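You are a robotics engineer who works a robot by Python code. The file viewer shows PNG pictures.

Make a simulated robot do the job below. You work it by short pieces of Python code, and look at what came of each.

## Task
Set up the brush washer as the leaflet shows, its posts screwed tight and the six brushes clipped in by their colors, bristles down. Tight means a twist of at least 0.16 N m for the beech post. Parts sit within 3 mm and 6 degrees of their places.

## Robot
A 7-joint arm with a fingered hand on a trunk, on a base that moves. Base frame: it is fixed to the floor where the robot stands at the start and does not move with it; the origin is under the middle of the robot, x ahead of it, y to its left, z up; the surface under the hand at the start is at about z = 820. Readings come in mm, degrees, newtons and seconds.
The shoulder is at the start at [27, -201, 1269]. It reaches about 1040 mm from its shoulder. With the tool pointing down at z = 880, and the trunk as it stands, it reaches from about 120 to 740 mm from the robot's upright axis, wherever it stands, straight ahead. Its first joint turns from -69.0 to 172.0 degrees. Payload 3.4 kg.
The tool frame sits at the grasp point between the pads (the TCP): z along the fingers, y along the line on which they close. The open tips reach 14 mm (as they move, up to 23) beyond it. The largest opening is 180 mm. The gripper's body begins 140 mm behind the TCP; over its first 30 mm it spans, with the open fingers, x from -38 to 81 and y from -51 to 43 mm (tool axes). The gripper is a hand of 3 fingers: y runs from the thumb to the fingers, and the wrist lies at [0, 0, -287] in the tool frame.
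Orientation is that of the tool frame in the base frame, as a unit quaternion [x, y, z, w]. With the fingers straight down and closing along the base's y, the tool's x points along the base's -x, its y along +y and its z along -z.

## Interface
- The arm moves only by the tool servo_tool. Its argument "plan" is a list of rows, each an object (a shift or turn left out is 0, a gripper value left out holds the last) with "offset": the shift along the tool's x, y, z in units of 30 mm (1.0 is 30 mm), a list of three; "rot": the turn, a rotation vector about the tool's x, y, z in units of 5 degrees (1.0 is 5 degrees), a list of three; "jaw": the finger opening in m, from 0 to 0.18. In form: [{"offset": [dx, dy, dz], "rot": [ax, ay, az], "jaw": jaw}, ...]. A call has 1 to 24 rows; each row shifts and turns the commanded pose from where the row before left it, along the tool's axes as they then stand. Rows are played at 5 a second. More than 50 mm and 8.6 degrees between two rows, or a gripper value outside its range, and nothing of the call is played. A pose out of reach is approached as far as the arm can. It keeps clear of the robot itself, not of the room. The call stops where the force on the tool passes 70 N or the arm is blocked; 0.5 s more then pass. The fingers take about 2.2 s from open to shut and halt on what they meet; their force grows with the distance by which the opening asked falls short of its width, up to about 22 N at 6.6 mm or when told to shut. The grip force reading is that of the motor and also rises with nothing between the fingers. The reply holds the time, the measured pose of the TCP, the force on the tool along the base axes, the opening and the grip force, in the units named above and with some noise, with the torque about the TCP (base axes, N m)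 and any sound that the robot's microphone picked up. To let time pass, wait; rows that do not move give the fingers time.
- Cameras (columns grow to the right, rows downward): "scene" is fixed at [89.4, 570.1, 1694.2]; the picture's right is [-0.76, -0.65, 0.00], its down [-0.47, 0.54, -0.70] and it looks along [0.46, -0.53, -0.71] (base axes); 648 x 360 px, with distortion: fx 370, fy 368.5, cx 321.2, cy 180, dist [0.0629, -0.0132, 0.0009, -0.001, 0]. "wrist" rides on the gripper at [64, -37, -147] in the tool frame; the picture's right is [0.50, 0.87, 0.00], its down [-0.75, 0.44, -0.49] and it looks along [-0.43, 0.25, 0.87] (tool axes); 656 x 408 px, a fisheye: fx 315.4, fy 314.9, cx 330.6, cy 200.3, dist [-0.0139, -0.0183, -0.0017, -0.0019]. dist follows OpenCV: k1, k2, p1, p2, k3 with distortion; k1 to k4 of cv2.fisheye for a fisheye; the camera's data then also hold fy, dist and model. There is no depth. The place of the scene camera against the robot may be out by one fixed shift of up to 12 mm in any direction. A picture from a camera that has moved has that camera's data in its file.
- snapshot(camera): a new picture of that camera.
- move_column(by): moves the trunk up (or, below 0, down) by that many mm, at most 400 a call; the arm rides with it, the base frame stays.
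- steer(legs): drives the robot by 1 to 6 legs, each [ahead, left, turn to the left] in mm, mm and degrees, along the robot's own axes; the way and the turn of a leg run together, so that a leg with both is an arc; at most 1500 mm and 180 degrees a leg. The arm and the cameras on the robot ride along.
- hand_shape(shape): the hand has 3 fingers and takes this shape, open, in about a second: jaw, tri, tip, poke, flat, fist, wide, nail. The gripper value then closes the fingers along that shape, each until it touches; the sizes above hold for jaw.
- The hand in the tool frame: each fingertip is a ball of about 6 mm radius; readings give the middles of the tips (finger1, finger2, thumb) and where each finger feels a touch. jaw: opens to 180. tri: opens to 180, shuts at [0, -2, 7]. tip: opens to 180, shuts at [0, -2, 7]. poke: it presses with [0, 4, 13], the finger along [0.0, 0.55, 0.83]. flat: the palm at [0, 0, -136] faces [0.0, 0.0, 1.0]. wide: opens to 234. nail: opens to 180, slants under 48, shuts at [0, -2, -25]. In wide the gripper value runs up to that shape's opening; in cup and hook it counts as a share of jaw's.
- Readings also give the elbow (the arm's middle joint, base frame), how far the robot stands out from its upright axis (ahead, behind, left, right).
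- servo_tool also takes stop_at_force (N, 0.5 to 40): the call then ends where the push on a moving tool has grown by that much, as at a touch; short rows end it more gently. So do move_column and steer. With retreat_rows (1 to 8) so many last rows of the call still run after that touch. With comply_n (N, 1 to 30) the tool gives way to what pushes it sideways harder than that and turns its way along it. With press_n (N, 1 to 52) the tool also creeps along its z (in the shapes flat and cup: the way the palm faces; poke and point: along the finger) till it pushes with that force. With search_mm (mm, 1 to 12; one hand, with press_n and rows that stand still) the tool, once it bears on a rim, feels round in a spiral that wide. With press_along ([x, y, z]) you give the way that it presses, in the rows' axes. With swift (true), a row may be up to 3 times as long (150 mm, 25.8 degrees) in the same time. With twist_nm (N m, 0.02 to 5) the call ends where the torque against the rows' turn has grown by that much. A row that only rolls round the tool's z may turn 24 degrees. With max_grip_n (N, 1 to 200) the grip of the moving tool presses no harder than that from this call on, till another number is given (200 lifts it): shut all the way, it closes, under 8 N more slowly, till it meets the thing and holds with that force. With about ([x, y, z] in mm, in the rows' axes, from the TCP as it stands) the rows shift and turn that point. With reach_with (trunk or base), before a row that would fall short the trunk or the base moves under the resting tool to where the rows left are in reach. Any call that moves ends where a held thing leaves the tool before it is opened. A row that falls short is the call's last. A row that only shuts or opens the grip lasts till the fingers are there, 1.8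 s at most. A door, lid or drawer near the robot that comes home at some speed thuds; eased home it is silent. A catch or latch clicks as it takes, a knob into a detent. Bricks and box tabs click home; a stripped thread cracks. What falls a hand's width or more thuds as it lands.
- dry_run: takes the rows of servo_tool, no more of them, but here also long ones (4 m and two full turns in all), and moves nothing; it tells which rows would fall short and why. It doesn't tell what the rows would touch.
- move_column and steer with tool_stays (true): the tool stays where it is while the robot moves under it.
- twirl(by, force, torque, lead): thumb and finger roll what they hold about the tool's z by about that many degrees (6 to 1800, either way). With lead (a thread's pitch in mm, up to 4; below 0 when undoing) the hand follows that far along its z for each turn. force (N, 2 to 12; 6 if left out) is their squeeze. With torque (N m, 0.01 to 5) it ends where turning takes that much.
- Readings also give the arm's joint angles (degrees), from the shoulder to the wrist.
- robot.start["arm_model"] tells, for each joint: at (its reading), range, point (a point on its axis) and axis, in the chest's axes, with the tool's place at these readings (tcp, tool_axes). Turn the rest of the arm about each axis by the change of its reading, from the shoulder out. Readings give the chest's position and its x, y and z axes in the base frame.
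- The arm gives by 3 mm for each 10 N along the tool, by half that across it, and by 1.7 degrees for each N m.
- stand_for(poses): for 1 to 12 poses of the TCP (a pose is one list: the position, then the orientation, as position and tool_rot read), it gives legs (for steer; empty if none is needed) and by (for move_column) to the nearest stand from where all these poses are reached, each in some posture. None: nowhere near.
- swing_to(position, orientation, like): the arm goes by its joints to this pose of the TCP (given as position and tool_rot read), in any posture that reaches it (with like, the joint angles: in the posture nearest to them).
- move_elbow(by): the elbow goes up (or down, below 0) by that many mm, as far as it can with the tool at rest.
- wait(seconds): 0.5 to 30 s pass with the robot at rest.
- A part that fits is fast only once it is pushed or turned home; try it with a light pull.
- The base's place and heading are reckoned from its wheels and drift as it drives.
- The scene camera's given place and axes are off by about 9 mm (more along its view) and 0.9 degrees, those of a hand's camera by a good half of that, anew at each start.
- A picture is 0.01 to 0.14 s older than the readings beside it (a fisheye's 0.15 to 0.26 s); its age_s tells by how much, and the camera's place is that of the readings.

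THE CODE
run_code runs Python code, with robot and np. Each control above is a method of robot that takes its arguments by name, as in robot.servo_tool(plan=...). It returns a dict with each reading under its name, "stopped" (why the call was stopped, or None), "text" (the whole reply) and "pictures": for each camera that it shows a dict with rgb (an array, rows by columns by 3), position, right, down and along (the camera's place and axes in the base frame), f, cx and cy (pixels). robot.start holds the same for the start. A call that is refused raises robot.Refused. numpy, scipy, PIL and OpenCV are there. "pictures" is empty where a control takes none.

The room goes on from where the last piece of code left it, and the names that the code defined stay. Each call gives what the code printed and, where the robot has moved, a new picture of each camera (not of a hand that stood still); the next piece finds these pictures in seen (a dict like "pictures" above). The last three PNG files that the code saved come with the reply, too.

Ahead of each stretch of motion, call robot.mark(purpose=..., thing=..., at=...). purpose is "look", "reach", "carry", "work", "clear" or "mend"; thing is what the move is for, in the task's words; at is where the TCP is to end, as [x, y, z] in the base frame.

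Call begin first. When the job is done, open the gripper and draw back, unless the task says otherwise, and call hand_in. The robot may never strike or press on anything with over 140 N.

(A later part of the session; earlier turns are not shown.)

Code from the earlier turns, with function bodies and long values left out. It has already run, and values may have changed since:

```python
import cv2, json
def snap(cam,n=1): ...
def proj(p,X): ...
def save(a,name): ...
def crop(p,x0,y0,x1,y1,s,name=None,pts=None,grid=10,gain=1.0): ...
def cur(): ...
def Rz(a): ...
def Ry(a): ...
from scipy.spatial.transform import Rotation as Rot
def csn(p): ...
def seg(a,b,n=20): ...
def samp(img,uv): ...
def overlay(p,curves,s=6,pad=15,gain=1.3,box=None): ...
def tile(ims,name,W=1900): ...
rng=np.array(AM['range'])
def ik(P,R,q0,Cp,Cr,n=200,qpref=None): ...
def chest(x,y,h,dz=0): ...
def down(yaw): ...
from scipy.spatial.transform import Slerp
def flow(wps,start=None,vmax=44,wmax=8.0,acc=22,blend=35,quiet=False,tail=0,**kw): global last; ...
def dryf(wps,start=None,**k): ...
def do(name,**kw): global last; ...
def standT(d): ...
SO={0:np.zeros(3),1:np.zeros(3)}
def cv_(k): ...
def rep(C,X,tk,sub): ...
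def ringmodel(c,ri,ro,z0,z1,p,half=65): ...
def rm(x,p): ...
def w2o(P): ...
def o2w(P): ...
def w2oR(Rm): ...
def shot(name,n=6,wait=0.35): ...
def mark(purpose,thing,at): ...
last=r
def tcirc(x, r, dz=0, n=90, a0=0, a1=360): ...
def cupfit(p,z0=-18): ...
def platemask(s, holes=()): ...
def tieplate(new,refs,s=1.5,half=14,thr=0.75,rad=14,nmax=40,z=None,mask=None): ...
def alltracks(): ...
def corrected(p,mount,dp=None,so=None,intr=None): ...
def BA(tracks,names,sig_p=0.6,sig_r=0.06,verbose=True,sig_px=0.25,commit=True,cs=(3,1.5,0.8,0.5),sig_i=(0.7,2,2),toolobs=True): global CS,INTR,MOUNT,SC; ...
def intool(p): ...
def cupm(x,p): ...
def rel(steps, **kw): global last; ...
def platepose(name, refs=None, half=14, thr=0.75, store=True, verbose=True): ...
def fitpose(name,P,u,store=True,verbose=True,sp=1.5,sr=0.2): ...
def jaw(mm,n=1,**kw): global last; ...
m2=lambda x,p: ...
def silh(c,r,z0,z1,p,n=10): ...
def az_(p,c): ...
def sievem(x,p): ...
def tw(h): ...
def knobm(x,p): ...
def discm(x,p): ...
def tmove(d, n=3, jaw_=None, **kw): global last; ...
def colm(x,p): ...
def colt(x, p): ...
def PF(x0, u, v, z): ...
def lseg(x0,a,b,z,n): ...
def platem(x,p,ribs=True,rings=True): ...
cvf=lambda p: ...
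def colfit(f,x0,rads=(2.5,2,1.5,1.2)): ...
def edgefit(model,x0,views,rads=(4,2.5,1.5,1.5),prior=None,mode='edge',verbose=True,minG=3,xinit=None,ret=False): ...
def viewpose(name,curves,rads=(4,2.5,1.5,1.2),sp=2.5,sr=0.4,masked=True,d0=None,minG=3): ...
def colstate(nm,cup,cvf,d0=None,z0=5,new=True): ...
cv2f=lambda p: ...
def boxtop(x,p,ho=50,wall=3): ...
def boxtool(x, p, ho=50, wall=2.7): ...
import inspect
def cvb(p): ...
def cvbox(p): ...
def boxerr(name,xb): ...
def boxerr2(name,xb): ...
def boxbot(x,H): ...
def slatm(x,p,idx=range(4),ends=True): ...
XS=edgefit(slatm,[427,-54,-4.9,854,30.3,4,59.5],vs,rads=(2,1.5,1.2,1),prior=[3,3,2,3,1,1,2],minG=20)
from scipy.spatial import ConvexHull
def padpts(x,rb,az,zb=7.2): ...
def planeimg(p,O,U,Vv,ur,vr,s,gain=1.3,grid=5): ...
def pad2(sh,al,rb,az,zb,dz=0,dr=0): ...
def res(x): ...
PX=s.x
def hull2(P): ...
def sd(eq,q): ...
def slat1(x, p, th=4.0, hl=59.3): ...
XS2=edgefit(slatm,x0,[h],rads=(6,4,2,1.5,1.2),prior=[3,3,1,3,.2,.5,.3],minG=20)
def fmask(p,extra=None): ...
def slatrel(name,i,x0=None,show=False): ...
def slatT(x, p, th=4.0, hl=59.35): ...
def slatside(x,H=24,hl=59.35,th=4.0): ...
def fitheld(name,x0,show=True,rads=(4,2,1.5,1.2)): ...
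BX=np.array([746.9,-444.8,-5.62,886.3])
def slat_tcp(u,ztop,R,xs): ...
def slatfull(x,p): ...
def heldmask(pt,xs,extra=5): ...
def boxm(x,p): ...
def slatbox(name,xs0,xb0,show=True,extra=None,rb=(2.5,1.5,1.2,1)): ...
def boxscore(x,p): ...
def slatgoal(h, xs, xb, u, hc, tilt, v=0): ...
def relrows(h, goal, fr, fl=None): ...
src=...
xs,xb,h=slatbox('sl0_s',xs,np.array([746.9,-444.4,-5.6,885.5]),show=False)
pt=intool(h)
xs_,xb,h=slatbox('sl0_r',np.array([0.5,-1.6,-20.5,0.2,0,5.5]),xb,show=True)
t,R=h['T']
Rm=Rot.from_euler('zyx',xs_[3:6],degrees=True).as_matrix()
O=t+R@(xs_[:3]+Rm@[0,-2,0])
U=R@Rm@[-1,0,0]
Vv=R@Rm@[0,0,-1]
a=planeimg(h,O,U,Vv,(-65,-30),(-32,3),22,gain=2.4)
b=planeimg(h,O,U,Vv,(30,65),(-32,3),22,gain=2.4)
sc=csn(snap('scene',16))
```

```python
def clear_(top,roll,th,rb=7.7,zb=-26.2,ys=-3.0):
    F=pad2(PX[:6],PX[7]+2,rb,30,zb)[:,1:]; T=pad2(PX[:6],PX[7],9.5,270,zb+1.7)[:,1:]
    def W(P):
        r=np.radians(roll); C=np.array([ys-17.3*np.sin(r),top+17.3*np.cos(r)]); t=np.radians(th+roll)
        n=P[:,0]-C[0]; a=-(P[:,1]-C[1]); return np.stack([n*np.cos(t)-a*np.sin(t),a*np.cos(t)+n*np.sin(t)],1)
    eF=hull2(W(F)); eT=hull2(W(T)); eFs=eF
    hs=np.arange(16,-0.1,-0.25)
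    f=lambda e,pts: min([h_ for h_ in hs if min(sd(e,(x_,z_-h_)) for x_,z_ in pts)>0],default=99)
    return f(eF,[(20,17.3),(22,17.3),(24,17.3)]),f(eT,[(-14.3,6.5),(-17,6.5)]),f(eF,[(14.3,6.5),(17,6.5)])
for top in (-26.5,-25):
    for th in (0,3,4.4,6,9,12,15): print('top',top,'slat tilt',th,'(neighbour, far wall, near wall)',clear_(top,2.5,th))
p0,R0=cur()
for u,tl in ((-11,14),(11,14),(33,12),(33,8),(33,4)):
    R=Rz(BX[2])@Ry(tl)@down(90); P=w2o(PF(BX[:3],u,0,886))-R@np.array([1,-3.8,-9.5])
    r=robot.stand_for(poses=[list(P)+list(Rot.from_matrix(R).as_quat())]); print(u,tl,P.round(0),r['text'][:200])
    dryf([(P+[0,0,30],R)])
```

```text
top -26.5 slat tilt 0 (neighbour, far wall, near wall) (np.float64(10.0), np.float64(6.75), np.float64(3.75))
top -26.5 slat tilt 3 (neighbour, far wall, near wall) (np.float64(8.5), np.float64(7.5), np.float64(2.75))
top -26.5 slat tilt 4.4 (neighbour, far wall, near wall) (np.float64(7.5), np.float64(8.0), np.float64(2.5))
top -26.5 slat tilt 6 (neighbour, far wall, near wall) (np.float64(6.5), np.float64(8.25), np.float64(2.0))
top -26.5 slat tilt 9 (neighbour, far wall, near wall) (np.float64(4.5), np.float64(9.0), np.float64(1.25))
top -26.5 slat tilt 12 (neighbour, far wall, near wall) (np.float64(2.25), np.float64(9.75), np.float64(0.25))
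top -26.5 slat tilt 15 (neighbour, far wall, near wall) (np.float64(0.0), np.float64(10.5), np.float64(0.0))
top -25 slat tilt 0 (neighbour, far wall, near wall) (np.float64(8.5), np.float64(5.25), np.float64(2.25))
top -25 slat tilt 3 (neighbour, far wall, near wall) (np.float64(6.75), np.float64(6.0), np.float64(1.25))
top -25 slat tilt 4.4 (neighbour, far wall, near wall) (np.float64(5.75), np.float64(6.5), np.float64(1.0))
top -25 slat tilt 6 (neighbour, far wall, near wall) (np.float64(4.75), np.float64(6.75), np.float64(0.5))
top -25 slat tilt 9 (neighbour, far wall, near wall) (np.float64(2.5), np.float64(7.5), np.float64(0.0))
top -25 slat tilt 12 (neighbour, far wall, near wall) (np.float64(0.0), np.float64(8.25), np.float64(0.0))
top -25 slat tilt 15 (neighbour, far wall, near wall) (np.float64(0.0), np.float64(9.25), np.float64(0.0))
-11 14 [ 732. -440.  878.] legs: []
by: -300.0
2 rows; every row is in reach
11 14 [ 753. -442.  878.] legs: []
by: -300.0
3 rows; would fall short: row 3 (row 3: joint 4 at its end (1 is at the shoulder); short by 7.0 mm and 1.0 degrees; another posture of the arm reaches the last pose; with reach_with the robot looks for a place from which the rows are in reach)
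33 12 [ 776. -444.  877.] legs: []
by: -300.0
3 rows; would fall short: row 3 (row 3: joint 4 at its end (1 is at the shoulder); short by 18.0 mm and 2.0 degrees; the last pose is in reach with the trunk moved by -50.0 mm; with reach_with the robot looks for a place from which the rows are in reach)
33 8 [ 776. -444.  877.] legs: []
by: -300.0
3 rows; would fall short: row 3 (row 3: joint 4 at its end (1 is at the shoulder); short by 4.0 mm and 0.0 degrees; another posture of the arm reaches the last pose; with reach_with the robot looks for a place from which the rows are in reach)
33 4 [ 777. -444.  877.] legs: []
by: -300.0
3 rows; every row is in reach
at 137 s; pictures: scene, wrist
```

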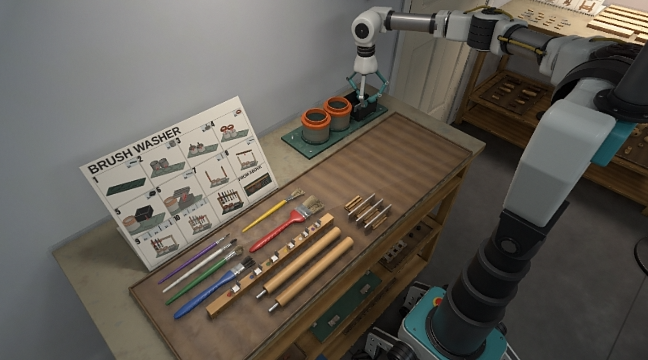

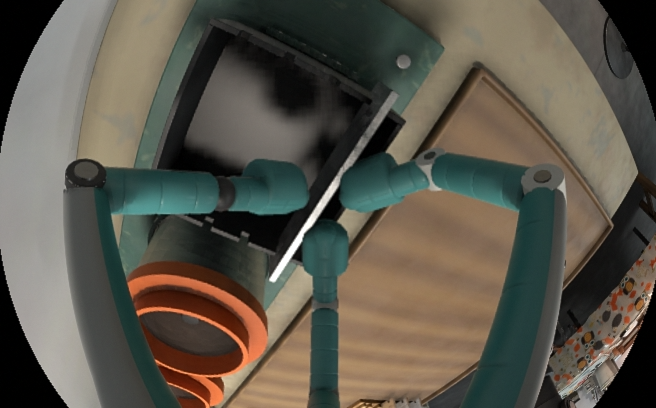

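```python
print(rng.round(0).tolist()); print(last['chest position'],last['trunk travel left (down, up)'])
q0=np.array(last['joint angles']); Cp=np.array(last['chest position']); Cr=np.array(last['chest axes']).T
tests=[]
for u,tl in ((-11,12),(11,12),(33,8)):
    R=Rz(BX[2])@Ry(tl)@down(90); P=w2o(PF(BX[:3],u,0,886))-R@np.array([1,-3.8,-9.5]); tests+=[(P,R),(P+[0,0,50],R)]
tests+=[(w2o(PF(XS[:3],-45,0,830)),down(85.4)),(w2o(PF(XS[:3],15,0,930)),down(85.4))]
for dz in (0,-50,-80,-120):
    print(dz)
    for P,R in tests:
        q,e,el=ik(P,R,q0,Cp+[0,0,dz],Cr); print('  ',P.round(0),q.round(0),round(e,3),el.round(0))
```

```text
[[-66.0, 170.0], [-23.0, 147.0], [-147.0, 147.0], [2.0, 144.0], [-164.0, 164.0], [-115.0, 115.0], [-172.0, 172.0]]
[76.6, -150.4, 1274.9] [-381.0, 161.0]
0
   [ 732. -440.  877.] [ 81.  19. -86.  22. -94.  94.   4.] 0.0 [ 439. -470. 1212.]
   [ 732. -440.  927.] [ 85.  21. -86.  26. -93.  98.   6.] 0.0 [ 438. -484. 1236.]
   [ 754. -442.  877.] [  80.    9.  -16.    4. -164.   95.   -7.] 0.015 [ 451. -432. 1217.]
   [ 754. -442.  927.] [  86.   10.  -72.    2. -109.   97.   -6.] 0.004 [ 459. -409. 1249.]
   [ 776. -444.  877.] [  77.   11.  -18.   12. -161.   94.   -5.] 0.023 [ 449. -435. 1211.]
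   [ 776. -444.  927.] [  83.   10.  -16.    7. -164.   96.   -6.] 0.006 [ 455. -431. 1252.]
   [385. -48. 830.] [  71.    9.  -94.  104. -112.   89.   97.] 0.0 [ 435. -401. 1137.]
   [444. -53. 930.] [  81.   10.  -87.  100. -100.   93.   90.] 0.0 [ 453. -409. 1205.]
-50
   [ 732. -440.  877.] [ 85.  21. -86.  26. -93.  98.   6.] 0.0 [ 438. -484. 1186.]
   [ 732. -440.  927.] [ 89.  22. -85.  28. -93. 102.   7.] 0.0 [ 437. -490. 1211.]
   [ 754. -442.  877.] [  86.   10.  -72.    2. -109.   97.   -6.] 0.004 [ 459. -409. 1199.]
   [ 754. -442.  927.] [ 90.  12. -86.   7. -94. 101.  -4.] 0.001 [ 457. -425. 1217.]
   [ 776. -444.  877.] [  83.   10.  -16.    7. -164.   96.   -6.] 0.006 [ 455. -431. 1202.]
   [ 776. -444.  927.] [  90.   10.  -71.    2. -110.   97.   -6.] 0.004 [ 460. -410. 1227.]
   [385. -48. 830.] [  75.    9.  -91.  107. -106.   92.   99.] 0.0 [ 445. -400. 1116.]
   [444. -53. 930.] [ 85.  10. -84. 101. -95.  96.  91.] 0.0 [ 458. -408. 1185.]
-80
   [ 732. -440.  877.] [ 87.  22. -85.  28. -93. 100.   7.] 0.0 [ 437. -489. 1171.]
   [ 732. -440.  927.] [ 91.  22. -85.  28. -93. 104.   8.] 0.0 [ 437. -490. 1196.]
   [ 754. -442.  877.] [ 88.  11. -86.   5. -95.  99.  -5.] 0.001 [ 458. -419. 1177.]
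   [ 754. -442.  927.] [ 92.  12. -86.   7. -95. 103.  -4.] 0.001 [ 457. -425. 1203.]
   [ 776. -444.  877.] [  88.   10.  -70.    3. -110.   96.   -6.] 0.006 [ 459. -413. 1185.]
   [ 776. -444.  927.] [  92.   10.  -68.    2. -113.  100.   -6.] 0.004 [ 459. -410. 1214.]
   [385. -48. 830.] [  78.    8.  -89.  108. -103.   93.  100.] 0.0 [ 450. -399. 1105.]
   [444. -53. 930.] [ 87.   9. -83. 101. -92.  97.  91.] 0.0 [ 460. -407. 1173.]
-120
   [ 732. -440.  877.] [ 90.  22. -85.  28. -93. 103.   8.] 0.0 [ 437. -490. 1151.]
   [ 732. -440.  927.] [ 94.  22. -85.  27. -93. 107.   7.] 0.0 [ 438. -486. 1177.]
   [ 754. -442.  877.] [ 91.  12. -86.   8. -94. 103.  -3.] 0.001 [ 457. -426. 1158.]
   [ 754. -442.  927.] [ 95.  10. -86.   2. -96. 106.  -6.] 0.001 [ 459. -409. 1186.]
   [ 776. -444.  877.] [  92.   10.  -77.    2. -104.   99.   -6.] 0.004 [ 460. -409. 1165.]
   [ 776. -444.  927.] [  93.   10.  -17.    7. -164.  106.   -6.] 0.005 [ 454. -430. 1194.]
   [385. -48. 830.] [ 81.   8. -86. 109. -99.  95. 101.] 0.001 [ 456. -397. 1090.]
   [444. -53. 930.] [ 91.   9. -80. 100. -89.  99.  92.] 0.0 [ 461. -404. 1158.]
at 137 s; pictures: none, as the robot has not moved
```

```python
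FP=np.array([[255,205],[223,237],[255,-205],[223,-237],[-281,237],[-281,-237]])
def margin(x,y,hd):
    P=FP@Rz(hd)[:2,:2].T+[x,y]; return (360+0.084*P[:,1]-P[:,0]).min()
def simlegs(st,legs):
    x,y,hd=st; m=1e9
    for a,l,t in legs:
        for i in range(50):
            d=Rz(hd+t/100)[:2,:2]@np.array([a,l])/50; x+=d[0]; y+=d[1]; hd+=t/50; m=min(m,margin(x,y,hd))
    return np.array([x,y,hd]),m
st=np.array(last['robot x, y, heading']); print(st,margin(*st))
legs=[[-44,-10,10],[-26,0,34]]
en,m=simlegs(st,legs); print(en,m,margin(*en))
Cp2=np.array([en[0],en[1],1274])+Rz(en[2])@[10,0,0]; Cr2=Rz(en[2]-st[2])@Cr
RH=lambda yaw,roll=0: Rz(yaw)@np.array([[0,0,1],[0,-1,0],[1,0,0.]])@Rz(roll)   # tool z ahead, tool x up
tests2=tests+[(np.array([817,-157,1075.]),down(40)),(np.array([778,-520,1075.]),down(40)),(np.array([440,190,840.]),down(265)),(np.array([440,190,840.]),down(85)),(np.array([505,230,840.]),down(175)),(np.array([817,-157,1000.]),RH(-5)),(np.array([778,-520,1000.]),RH(-5)),(np.array([797,-338,1120.]),RH(-5))]
qq=np.array([60,30,-60,90,-90,80,30.])
for P,R in tests2:
    q,e,el=ik(P,R,qq,Cp2,Cr2); print('  ',P.round(0),q.round(0),round(e,3),el.round(0))
```

```text
[  65.4 -144.3   -4. ] 23.727807688217126
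[  -1.94685193 -165.0633941    40.        ] 14.36789872370548 21.545959130120536
   [ 732. -440.  877.] [ 47.  78. -52.  49. -90.  92.  13.] 0.0 [ 449. -528. 1216.]
   [ 732. -440.  927.] [ 50.  80. -49.  52. -92.  98.  15.] 0.0 [ 447. -535. 1231.]
   [ 754. -442.  877.] [ 52.  74. -52.  41. -95.  94.   9.] 0.0 [ 464. -504. 1206.]
   [ 754. -442.  927.] [ 56.  76. -49.  43. -98. 100.  10.] 0.0 [ 462. -511. 1222.]
   [ 776. -444.  877.] [ 53.  73. -51.  40. -97.  91.   9.] 0.0 [ 466. -501. 1207.]
   [ 776. -444.  927.] [  57.   75.  -48.   42. -100.   97.   10.] 0.0 [ 464. -508. 1222.]
   [385. -48. 830.] [  52.   53.  -68.  119. -115.   91.  105.] 0.001 [ 487. -390. 1123.]
   [444. -53. 930.] [  62.   58.  -63.  116. -103.   98.   98.] 0.0 [ 502. -402. 1174.]
   [ 817. -157. 1075.] [  87.   51.  -59.   42. -113.  107.   77.] 0.0 [ 527. -346. 1273.]
   [ 778. -520. 1075.] [  49.   82.  -16.   49. -116.  110.   48.] 0.0 [ 438. -549. 1256.]
   [440. 190. 840.] [  71.   22.  -80.   75. -109.   88.  -84.] 0.0 [ 484. -163. 1152.]
   [440. 190. 840.] [  66.   21.  -72.   75. -115.   92.   95.] 0.0 [ 475. -166. 1127.]
   [505. 230. 840.] [  72.   16.  -76.   56. -110.   87.   -7.] 0.0 [ 468. -124. 1159.]
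   [ 817. -157. 1000.] [ 103.   43. -139.  100. -164.   98.   43.] 0.172 [ 528. -299. 1313.]
   [ 778. -520. 1000.] [ 141.  147. -124.  103. -160.   13.  -59.] 0.112 [ 150. -597. 1028.]
   [ 797. -338. 1120.] [ -37.  143.   -6.  121. -154.   85.   63.] 0.214 [ 459. -338. 1494.]
at 137 s; pictures: none, as the robot has not moved
```

```python
print(RH(0)[:,0],RH(0)[:,1],RH(0)[:,2])
rs=np.random.RandomState(0)
def iks(P,R,Cp,Cr,n=25):
    out=[]
    for i in range(n):
        q0=rng[:,0]+rs.rand(7)*(rng[:,1]-rng[:,0]); q0[:4]=[rs.uniform(0,70),rs.uniform(10,70),rs.uniform(-70,10),rs.uniform(50,120)]
        q,e,el=ik(P,R,q0,Cp,Cr,n=80)
        if e<2e-3: out.append((np.minimum(q-rng[:,0],rng[:,1]-q).min(),q,el))
    out.sort(key=lambda a:-a[0]); return out
for P,R in [(np.array([817,-157,1000.]),RH(0)),(np.array([817,-157,1000.]),RH(25)),(np.array([778,-520,1000.]),RH(-10)),(np.array([778,-520,1000.]),RH(-30)),(np.array([797,-338,1120.]),RH(-5.6,90)),(np.array([797,-338,1120.]),RH(-5.6,-90))]:
    o=iks(P,R,Cp2,Cr2); print(P,R[:,0].round(1),len(o))
    for m,q,el in o[:3]: print('    ',round(m),q.round(0),el.round(0))
```

```text
[0. 0. 1.] [ 0. -1.  0.] [1. 0. 0.]
[ 817. -157. 1000.] [0. 0. 1.] 21
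     25 [  48.   67.  -88.  102.  -32.  -84. -147.] [ 463. -477. 1151.]
     20 [  1.  21.  13. 114. 144.  45. -40.] [ 260. -390.  917.]
     20 [  79.   65. -127.  103.  -22.  -89. -135.] [ 496. -445. 1214.]
[ 817. -157. 1000.] [0. 0. 1.] 25
     47 [  37.   80.  -79.   97.  -57.  -53. -125.] [ 430. -547. 1200.]
     46 [  45.   81.  -88.   98.  -57.  -54. -124.] [ 435. -544. 1207.]
     46 [  35.   80.  -77.   97.  -58.  -53. -126.] [ 429. -547. 1199.]
[ 778. -520. 1000.] [0. 0. 1.] 21
     36 [  24.  101.  -91.  104.  -38.  -79. -108.] [ 377. -604. 1312.]
     32 [-10.   9.  46. 108. -15. -18. 119.] [ 155. -398.  901.]
     31 [ -12.  104.  -63.  105.  -33.  -84. -101.] [ 410. -572. 1334.]
[ 778. -520. 1000.] [0. 0. 1.] 22
     25 [  4.   2.  47. 101. -61. -26. 147.] [ 197. -299.  892.]
     20 [ -13.   94.  -46.  108.  -15.  -95. -122.] [ 409. -580. 1273.]
     20 [ -31.   97.  -32.  108.  -12.  -95. -118.] [ 421. -567. 1287.]
[ 797. -338. 1120.] [-0.1 -1.   0. ] 12
     24 [-23.  50.  14. 120. -35. -59. -96.] [ 281. -575. 1042.]
     24 [ -12.   32.   19.  120.  -34.  -51. -119.] [ 247. -487.  953.]
     24 [ -10.   29.   20.  120.  -33.  -50. -122.] [ 243. -473.  944.]
[ 797. -338. 1120.] [0.1 1.  0. ] 16
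     24 [-26.  54.  14. 120. -35. -62.  89.] [ 291. -588. 1065.]
     24 [-16.  39.  17. 120. -35. -54.  71.] [ 259. -528.  986.]
     24 [-12.  33.  18. 120. -34. -51.  63.] [ 249. -495.  958.]
at 137 s; pictures: none, as the robot has not moved
```

```python
legs=[[-50,-10,8],[-23,0,36]]
en,m=simlegs(st,legs); print(en,m,margin(*en))
S1=w2o(PF(XS2[:3],0.5*XS2[4],0,XS2[3])); tgt=S1+[-4,0,50]
Tr=Rz(st[2]-en[2]); pre=np.r_[st[:2],0]+Tr@(tgt-np.r_[en[:2],0]); Rpre=Tr@down(85.35); print(pre)
p0,R0=cur()
mark('reach','slat',S1+[0,0,-24])
wps=[(p0+[0,0,55],R0,None),(pre+[60,-15,30],Rpre,None),(pre,Rpre,None)]
r=flow(wps,acc=16,blend=45)
h=shot('pre2')
```

```text
[  -5.53571819 -162.76686053   40.        ] 19.318953291692367 25.327734216118415
[ 460.97504009 -374.41878696  903.57977515]
t 140.1 stopped: None | pos [463.2, -374.3, 902.0] z [ 0.007 -0.002 -1.   ] y [-0.654  0.756 -0.006] F [0.7, 0.6, 0.1] T [0.02, 0.0, 0.02] open 17.8 gf 0.0
   q [75.1, 58.5, -83.4, 116.1, -101.2, 87.3, 102.4] tips [[13.0, 7.3, -25.4], [-12.5, 8.4, -25.0], [-0.2, -15.3, -25.0]]
    {"joints allow a turn about the tool's z of": [70.0, -270.0]}
at 140 s; pictures: scene, wrist
```

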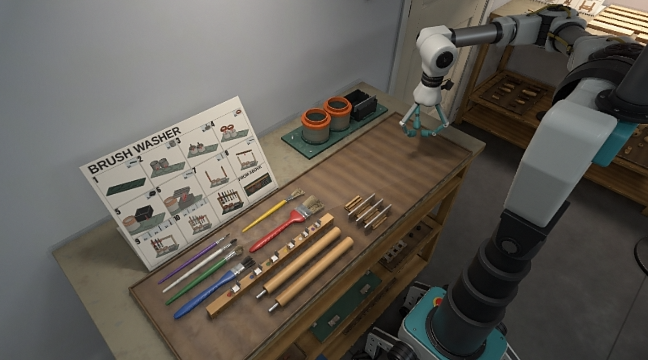

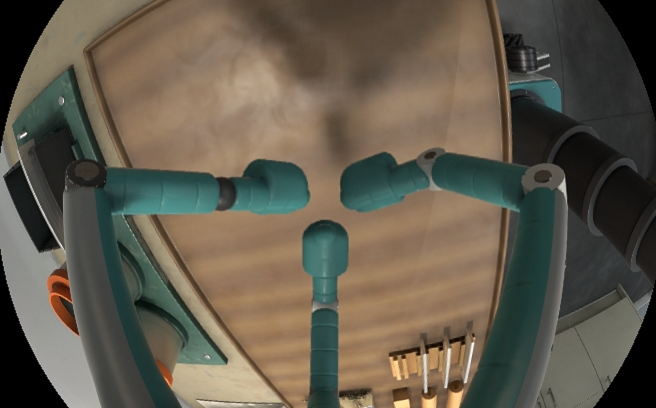

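```python
r=do('steer',legs=legs); print(r['robot x, y, heading'],r['stands out'])
NOW=2; SO[2]=np.array(SO[1],float).copy()
h=shot('sl1_a',n=8)
crop(h,180,20,520,330,4,'a.png',gain=1.2,pts=proj(h,np.vstack(slatm(XS2,h,idx=range(1,4)))));
```

```text
t 142.8 stopped: None | pos [440.5, -54.1, 901.4] z [ 0.003 -0.    -1.   ] y [-0.996  0.09  -0.003] F [-0.4, 0.7, -0.1] T [0.0, -0.04, 0.02] open 17.8 gf 0.0
   q [75.1, 58.6, -83.4, 116.0, -101.2, 87.3, 102.2] tips [[13.0, 7.3, -25.4], [-12.5, 8.4, -25.0], [-0.2, -15.3, -25.0]]
[-4.5, -161.2, 39.6] [517.0, 281.0, 258.0, 592.0]
at 143 s; pictures: scene, wrist, a.png
```

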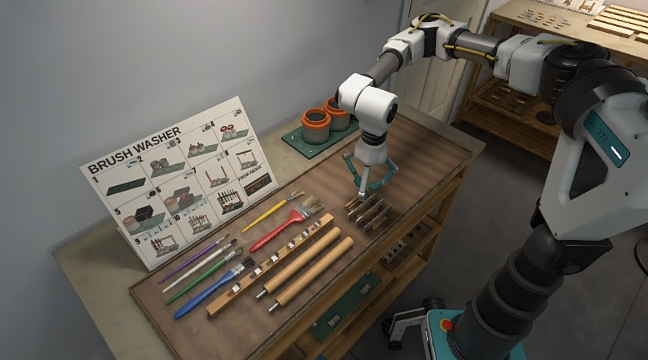

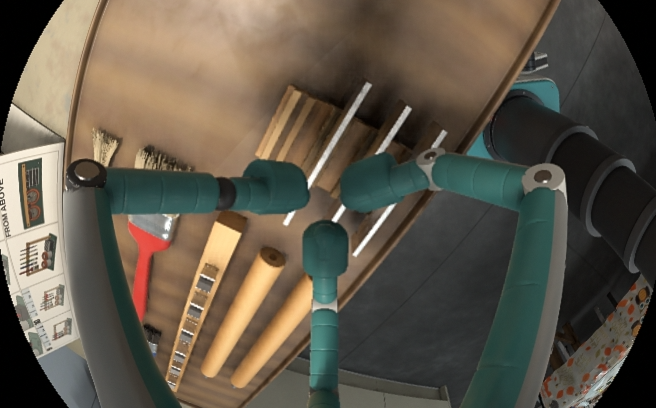

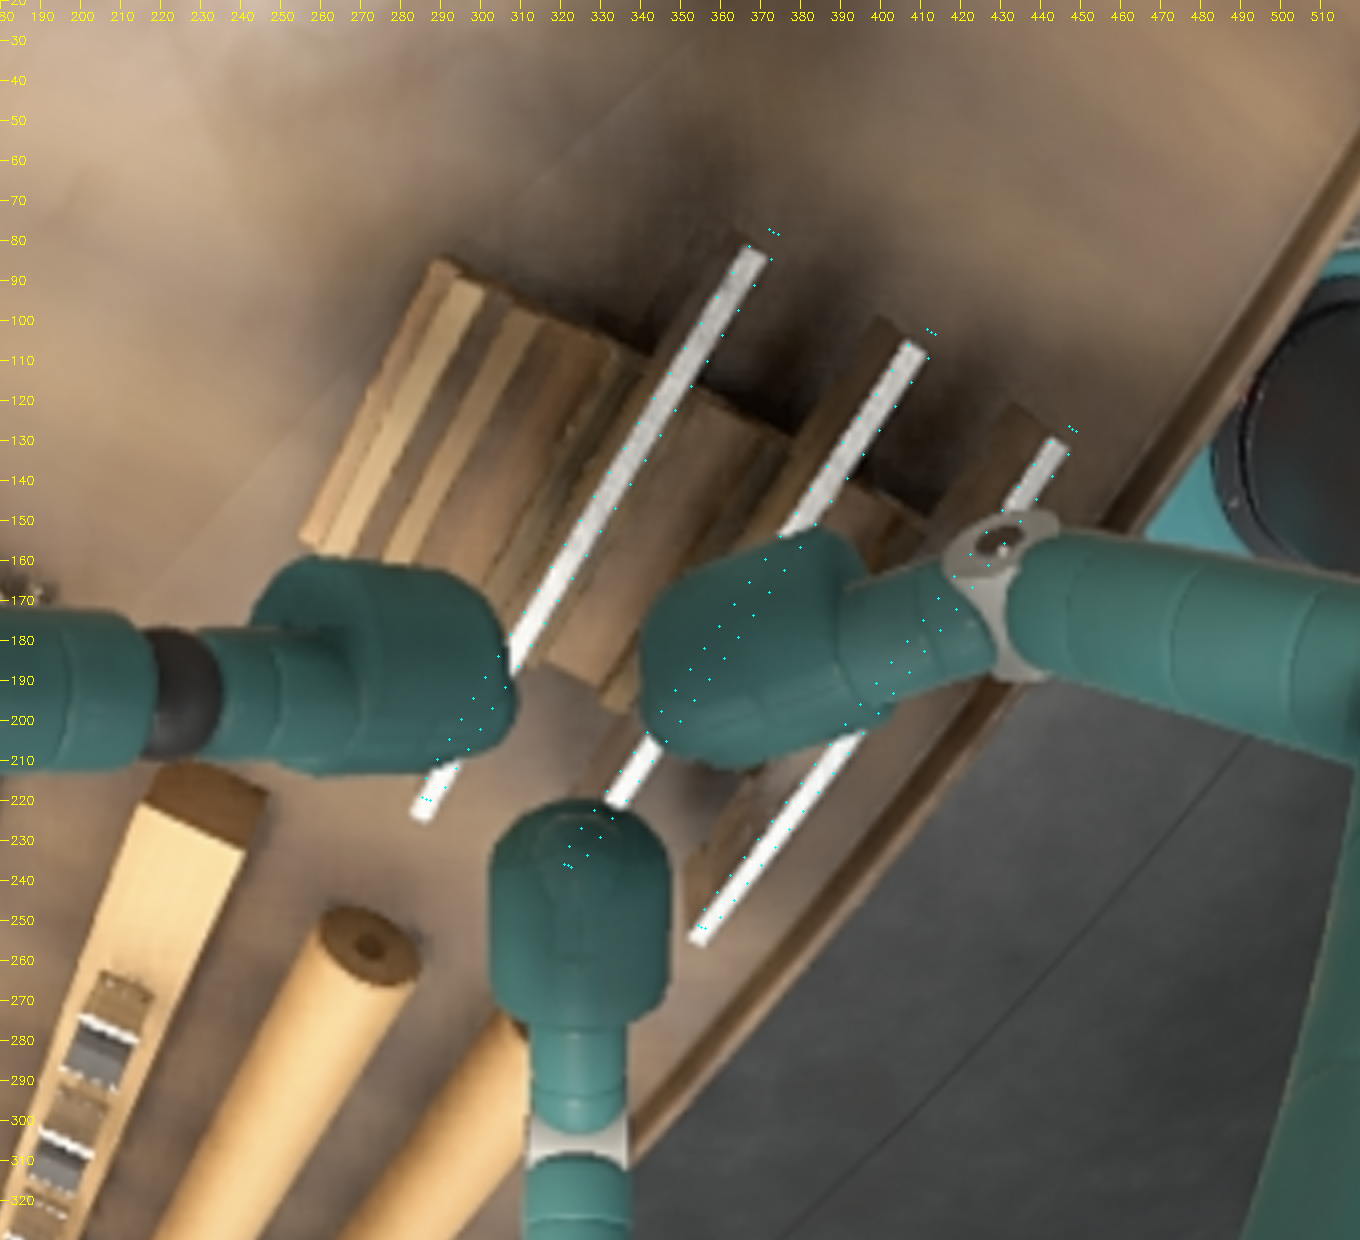

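```python
x=edgefit(lambda x,p:slatm(x,p,idx=range(1,4)),XS2,[h],rads=(7,4,2,1.5,1.2),prior=[3,5,1,2,.05,.3,.1],minG=20,xinit=XS2+[0,4,0,0,0,0,0])
ref=np.array([426.5,-54.8,-4.63])
dyaw=ref[2]-x[2]; c=np.array([600.,-300,0]); 
Rs,ts=standT(SO[2]); Po=Rs.T@(np.array([x[0],x[1],0])-ts)
a=SO[2][2]+dyaw; d=np.array([ref[0],ref[1],0])-(c+Rz(a)@(Po-c)); SO[2]=np.array([d[0],d[1],a]); print(SO[2])
ct,an=slatrel('sl1_a',1)
def toslat(ct,an,goal,n=4,jaw_=None,**kw):
    d=ct-np.array(goal); fr=np.diff(np.r_[0,(1-np.cos(np.pi*np.arange(1,n+1)/n))/2]); fl=np.r_[[0.6,0.4],np.zeros(n)][:n]
    rows=[{'offset':[d[0]*b/30,d[1]*b/30,d[2]*a/30],'rot':[0,0,(an if abs(an)>0.35 else 0)*b/5]} for a,b in zip(fr,fl)]
    if jaw_ is not None: rows[0]['jaw']=jaw_/1000
    return do('servo_tool',plan=rows,**kw)
toslat(ct,an,[0,-3.8,-2],4)
h=shot('sl1_b'); ct,an=slatrel('sl1_b',1,show=True)
```

```text
[426.83 -51.11  -4.02 854.6   30.18   3.91  59.4 ] n 87 med 0.1
[-4.51377988 -7.99141723 -0.5881711 ]
[426.5  -54.78  -4.63 854.58  30.18   3.91  59.39] n 87 med 0.1
[441.55 -55.93  -4.7  854.58] n 67 med 0.14
slat top in tool [-5.04 -1.16 46.69] turn -1.09 pitch -0.03
t 144.0 stopped: None | pos [438.0, -47.5, 852.3] z [ 0.003  0.003 -1.   ] y [-0.997  0.075 -0.003] F [-0.7, -0.5, 0.1] T [0.01, -0.01, 0.02] open 17.8 gf 0.1
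   q [71.9, 56.9, -85.3, 114.0, -104.9, 83.7, 101.5] tips [[13.0, 7.3, -25.4], [-12.5, 8.4, -25.0], [-0.2, -15.3, -25.0]]
    {"joints allow a turn about the tool's z of": [70.0, -270.0]}
[424.61 -56.4   -4.87 852.68  30.18   3.87  59.38] n 102 med 0.11
[439.65 -57.56  -4.94 852.68] n 74 med 0.2
slat top in tool [ 2.49 -4.28 -0.22] turn 0.17 pitch -0.01
at 144 s; pictures: scene, wrist, a.png
```

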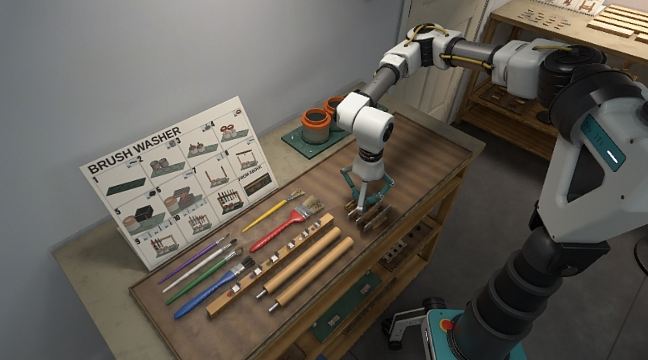

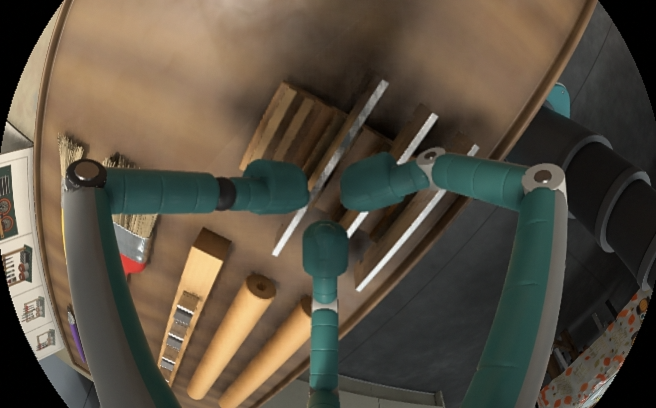

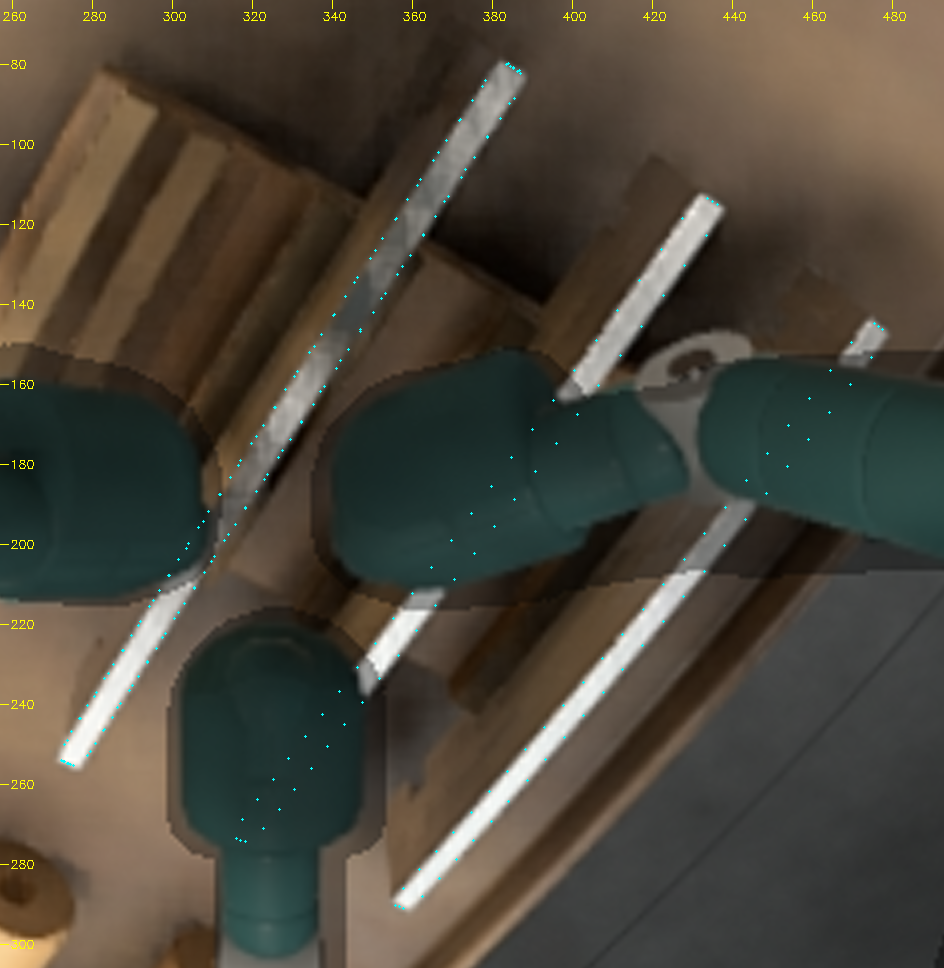

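```python
toslat(ct,an,[0.5,-3.7,-23.2],5,13.8,stop_at_force=2.5)
h=shot('sl1_g'); ct,an=slatrel('sl1_g',1)
if -25.2<ct[2]<-22 and abs(ct[1]+3.7)<1.5:
    jaw(3.5,2,max_grip_n=9)
    h=shot('sl1_c'); pt=intool(h)
    xs=edgefit(slatfull,[ct[0],-2.4,-25.5,0.3,0,3],[pt],rads=(4,2.5,1.5,1.2),prior=[3,3,2,2,1.5,8],minG=6)
    save(overlay(pt,slatfull(xs,pt),s=5,gain=1.5),'a.png')
```

```text
t 145.6 stopped: None | pos [439.0, -51.1, 830.5] z [ 0.003  0.003 -1.   ] y [-0.997  0.075 -0.003] F [-0.3, -0.9, -0.8] T [0.0, -0.01, -0.01] open 14.0 gf 0.2
   q [69.8, 56.9, -86.1, 113.0, -106.9, 81.7, 101.0] tips [[12.2, 6.9, -24.4], [-10.9, 5.7, -25.0], [0.0, -12.9, -25.3]]
    {'touch': [[37.9, 23.9, -26.6], None, None], "joints allow a turn about the tool's z of": [70.0, -270.0]}
[425.59 -56.51  -4.91 853.68  30.17   3.86  59.4 ] n 101 med 0.09
[440.61 -57.78  -4.97 853.69] n 69 med 0.28
slat top in tool [ -0.78  -3.85 -23.05] turn 0.16 pitch -0.09
t 146.8 stopped: None | pos [439.1, -51.0, 830.6] z [ 0.002  0.004 -1.   ] y [-0.997  0.075 -0.001] F [0.2, -0.1, 0.6] T [0.01, 0.06, 0.01] open 4.1 gf 8.8
   q [69.8, 56.9, -86.0, 113.0, -106.8, 81.6, 101.0] tips [[5.1, 4.4, -25.9], [-5.5, 3.6, -25.6], [-0.7, -9.4, -25.8]]
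    {'mean force': [0.06, 0.06, 0.94], 'touch': [[37.8, 24.5, -27.1], [-1.9, 0.8, -23.0], [0.2, -4.9, -24.6]], "joints allow a turn about the tool's z of": [70.0, -270.0]}
[ -0.6   -2.54 -25.33   0.1    0.46   4.42] n 94 med 0.14
at 147 s; pictures: scene, wrist, a.png
```

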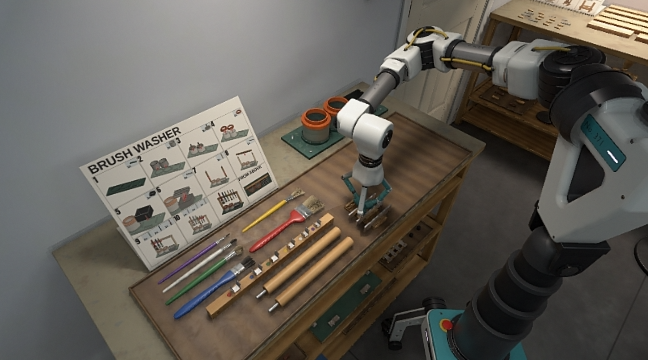

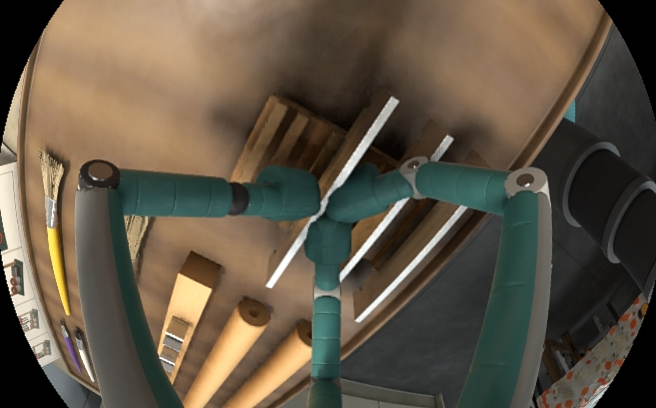

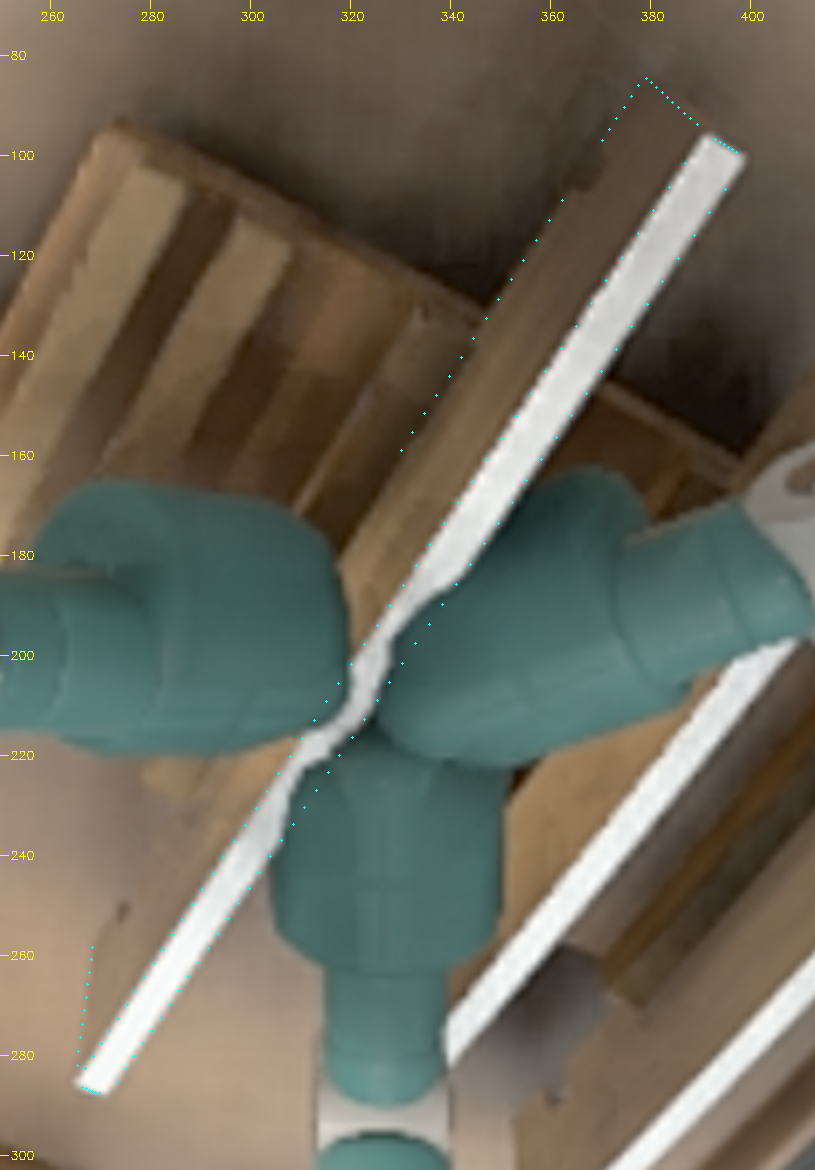

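```python
BX=np.array([746.8,-444.2,-5.62,885.7])
def w2oR(R): return standT(SO[NOW])[0].T@R
def carry_slat(u,tilt,xs,corr=(0,0,0)):
    x_=np.array(xs); x_[4]=0; x_[5]=3.2
    P,R=slatgoal(None,x_,BX,u,19,tilt,v=-1.5); P=w2o(P)+corr; R=w2oR(R)
    mark('carry','slat',P-[0,0,24]); p0,R0=cur()
    Rmid=Slerp([0,1],Rot.from_matrix([R0,R]))(0.6).as_matrix()
    wps=[(p0+[0,0,55],R0),([600,-385,935],Rmid),(P+[-6,-3,42],R),(P,R)]
    print(P); return flow(wps,vmax=40,acc=12,blend=60)
carry_slat(-11,9,xs)
def placedmask(us,xb):
    def f(h):
        m=np.ones((408,656),np.uint8)
        for u in us:
            P=np.array([PF(xb[:3],u+a,b,xb[3]+c) for a in (-2,2) for b in np.linspace(-59.4,59.4,9) for c in (11,0)])
            uv=proj(h,P); poly=np.round(uv[ConvexHull(uv).vertices]).astype(np.int32); cv2.fillPoly(m,[poly],0); cv2.polylines(m,[poly],True,0,9)
        return m.astype(np.float32)
    return f
h=shot('sl1_h',n=10)
crop(h,170,0,450,320,5,'a.png',gain=1.6,pts=proj(h,np.vstack(boxm(BX,h))));
```

```text
[ 736.45125963 -435.33339291  897.56686636]
t 151.7 stopped: None | pos [737.6, -435.3, 898.8] z [-0.202  0.011 -0.979] y [-0.976  0.081  0.202] F [0.4, 0.2, -0.5] T [0.0, -0.01, -0.02] open 4.0 gf 8.5
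   q [66.3, 80.5, -74.0, 52.1, -85.4, 91.9, 15.2] tips [[5.1, 4.4, -25.9], [-3.5, 4.4, -25.8], [0.5, -8.0, -25.7]]
    {'touch': [[2.5, 2.1, -24.6], [-1.7, 1.8, -23.4], [0.0, -4.8, -26.3]], "joints allow a turn about the tool's z of": [150.0, -180.0]}
at 152 s; pictures: scene, wrist, a.png
```

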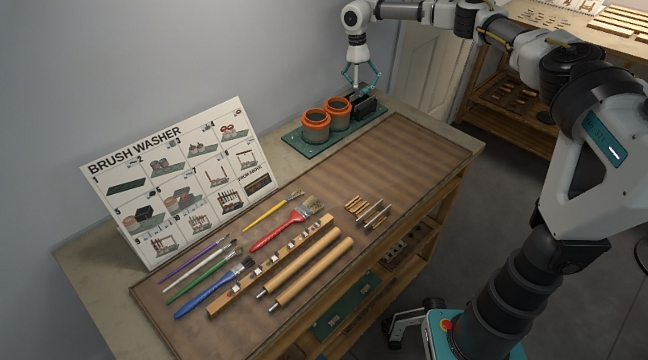

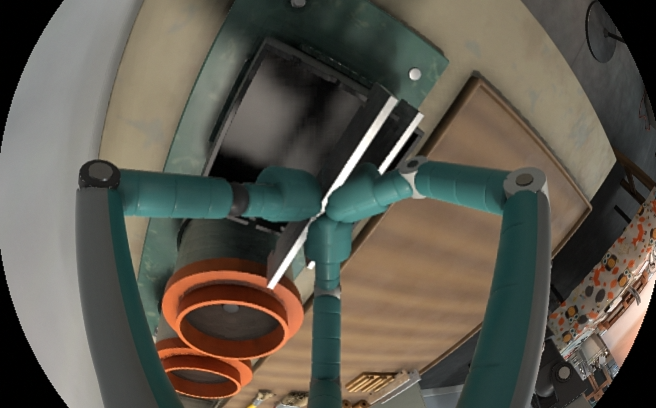

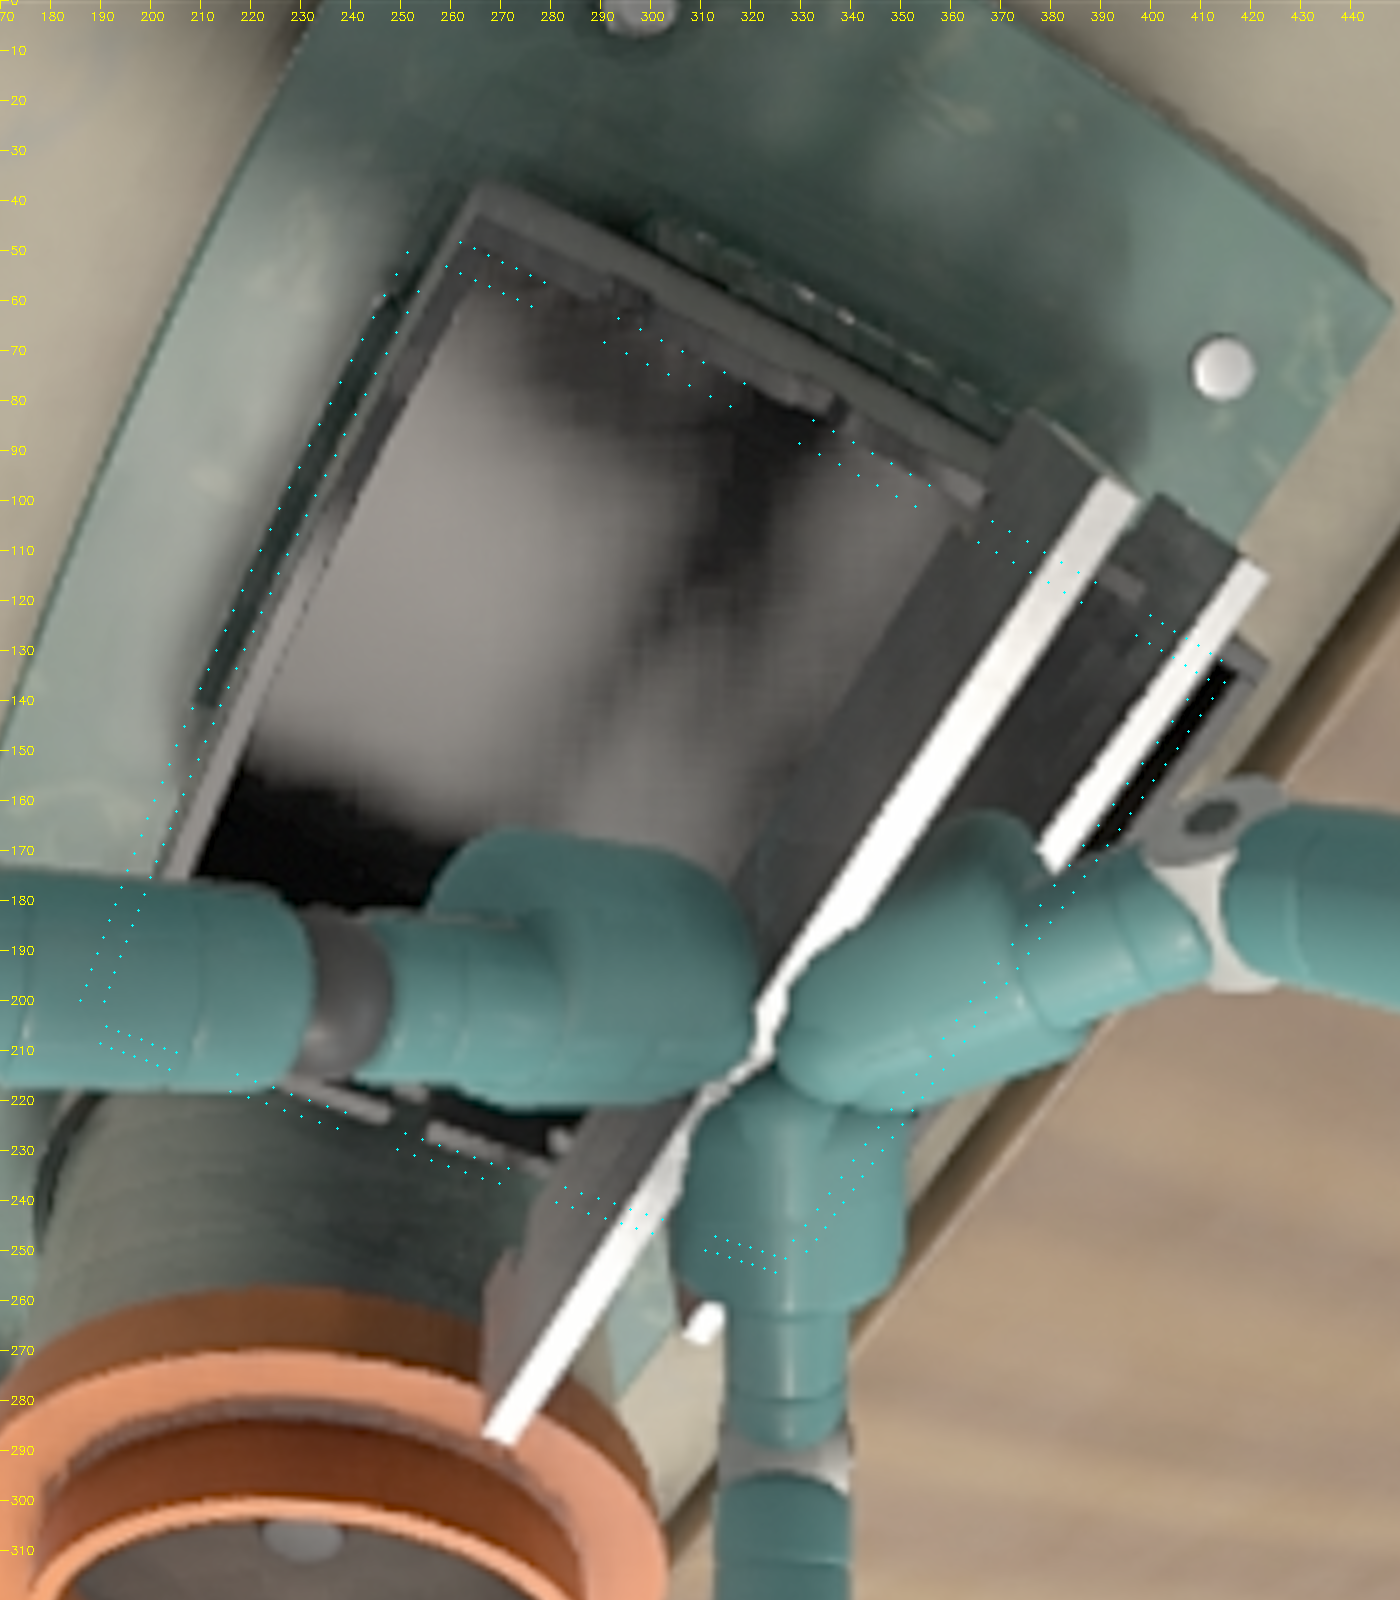

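```python
def boxgrid(h,xb0,r=6):
    cs=boxm([0,0,xb0[2],0],h); P=np.vstack(cs); T=np.vstack([np.gradient(c,axis=0) for c in cs]); T/=np.linalg.norm(T,axis=1)[:,None]
    img=np.asarray(h['rgb'],np.float32); out=[]
    for dz in (-3,-1.5,0,1.5,3):
        for dx in np.arange(-r,r+.1,0.6):
            for dy in np.arange(-r,r+.1,0.6):
                Q=P+[xb0[0]+dx,xb0[1]+dy,xb0[3]+dz]; uv=proj(h,Q); t=proj(h,Q+T)-uv; t/=np.linalg.norm(t,axis=1)[:,None]; nn=np.stack([-t[:,1],t[:,0]],1)
                g=np.linalg.norm(samp(img,(uv+0.8*nn)[None])-samp(img,(uv-0.8*nn)[None]),axis=2)[0]
                out.append(((np.sqrt(np.minimum(g,40))*(samp(h['mask'],uv[None])[0]>0.9)).sum(),dx,dy,dz))
    out.sort(reverse=True); return [np.array(xb0)+[o[1],o[2],0,o[3]] for o in out[:6]]
def slatfit(name,xs0):
    pt=intool(cv_(name)); best=None
    for dr in (0,3,-3,6):
        x=edgefit(slatfull,[xs0[0],xs0[1],xs0[2],0.3,0,3],[pt],rads=(2.5,2,1.5,1.2),prior=[3,3,2,2,1.5,10],minG=6,xinit=np.array(xs0)+[0,0,0,0,0,dr],verbose=False)
        img=np.asarray(pt['rgb'],np.float32); tot=0
        for cv in slatfull(x,pt):
            uv=proj(pt,cv); t=np.gradient(uv,axis=0); t/=np.linalg.norm(t,axis=1)[:,None]; nn=np.stack([-t[:,1],t[:,0]],1)
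            g=np.linalg.norm(samp(img,(uv+0.6*nn)[None])-samp(img,(uv-0.6*nn)[None]),axis=2)[0]; tot+=(np.sqrt(g)*(samp(pt['mask'],uv[None])[0]>0.9)).sum()
        if best is None or tot>best[0]: best=(tot,x)
    print('slat in hand',best[1].round(2)); return best[1],pt
def slatbox(name,xs0,xb0,placed=(),show=True,r=3):
    xs,pt=slatfit(name,xs0)
    h=cv_(name); h['mask']=h['mask']*heldmask(pt,xs); m0=h['mask']
    h['mask']=m0*placedmask(placed,xb0)(h); c0=boxgrid(h,xb0,r); h['mask']=m0*placedmask(placed,c0[0])(h)
    best=None
    for x0 in c0:
        x=edgefit(boxm,[x0[0],x0[1],xb0[2],x0[3]],[h],rads=(1.5,1.2,1),prior=[3,3,1,3],minG=4,verbose=False); s_=boxscore(x,h)
        if best is None or s_>best[0]: best=(s_,x)
    xb=best[1]; print('box',xb.round(2),'score',round(best[0],1))
    t,R=h['T']; Rm=Rot.from_euler('zyx',xs[3:6],degrees=True).as_matrix(); Rbx=Rz(xb[2]); c=np.array([xb[0],xb[1],xb[3]])
    E=[Rbx.T@(t+R@(xs[:3]+Rm@np.array([s*48.65,0,17.3]))-c) for s in (1,-1)]
    up=Rbx.T@R@Rm@np.array([0,0,-1.])
    print('ceilings in box frame',E[0].round(2),E[1].round(2),'tilt',np.degrees(np.arctan2(up[0],up[2])).round(1))
    if show:
        o=dict(h); o['rgb']=h['rgb']*(0.8+0.2*h['mask'][...,None])
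        pl=[q for u in placed for q in slat1([*PF(xb[:3],u,0,0)[:2],xb[2],xb[3]+10.8],h)]
        save(overlay(o,boxm(xb,h)+[q@R.T+t for q in slatfull(xs,pt)]+pl,s=5,gain=1.8),'a.png')
    return xs,xb,h
xs,xb,h=slatbox('sl1_h',xs,BX+[-2,-3,0,0],placed=[-33],r=5)
```

```text
slat in hand [ -0.55  -2.34 -25.42  -0.46   0.2    8.88]
box [ 742.48 -446.93   -5.64  885.84] score 830.8
ceilings in box frame [ -3.32 -48.42  20.36] [-4.89 48.86 19.3 ] tilt 3.0
at 152 s; pictures: a.png
```

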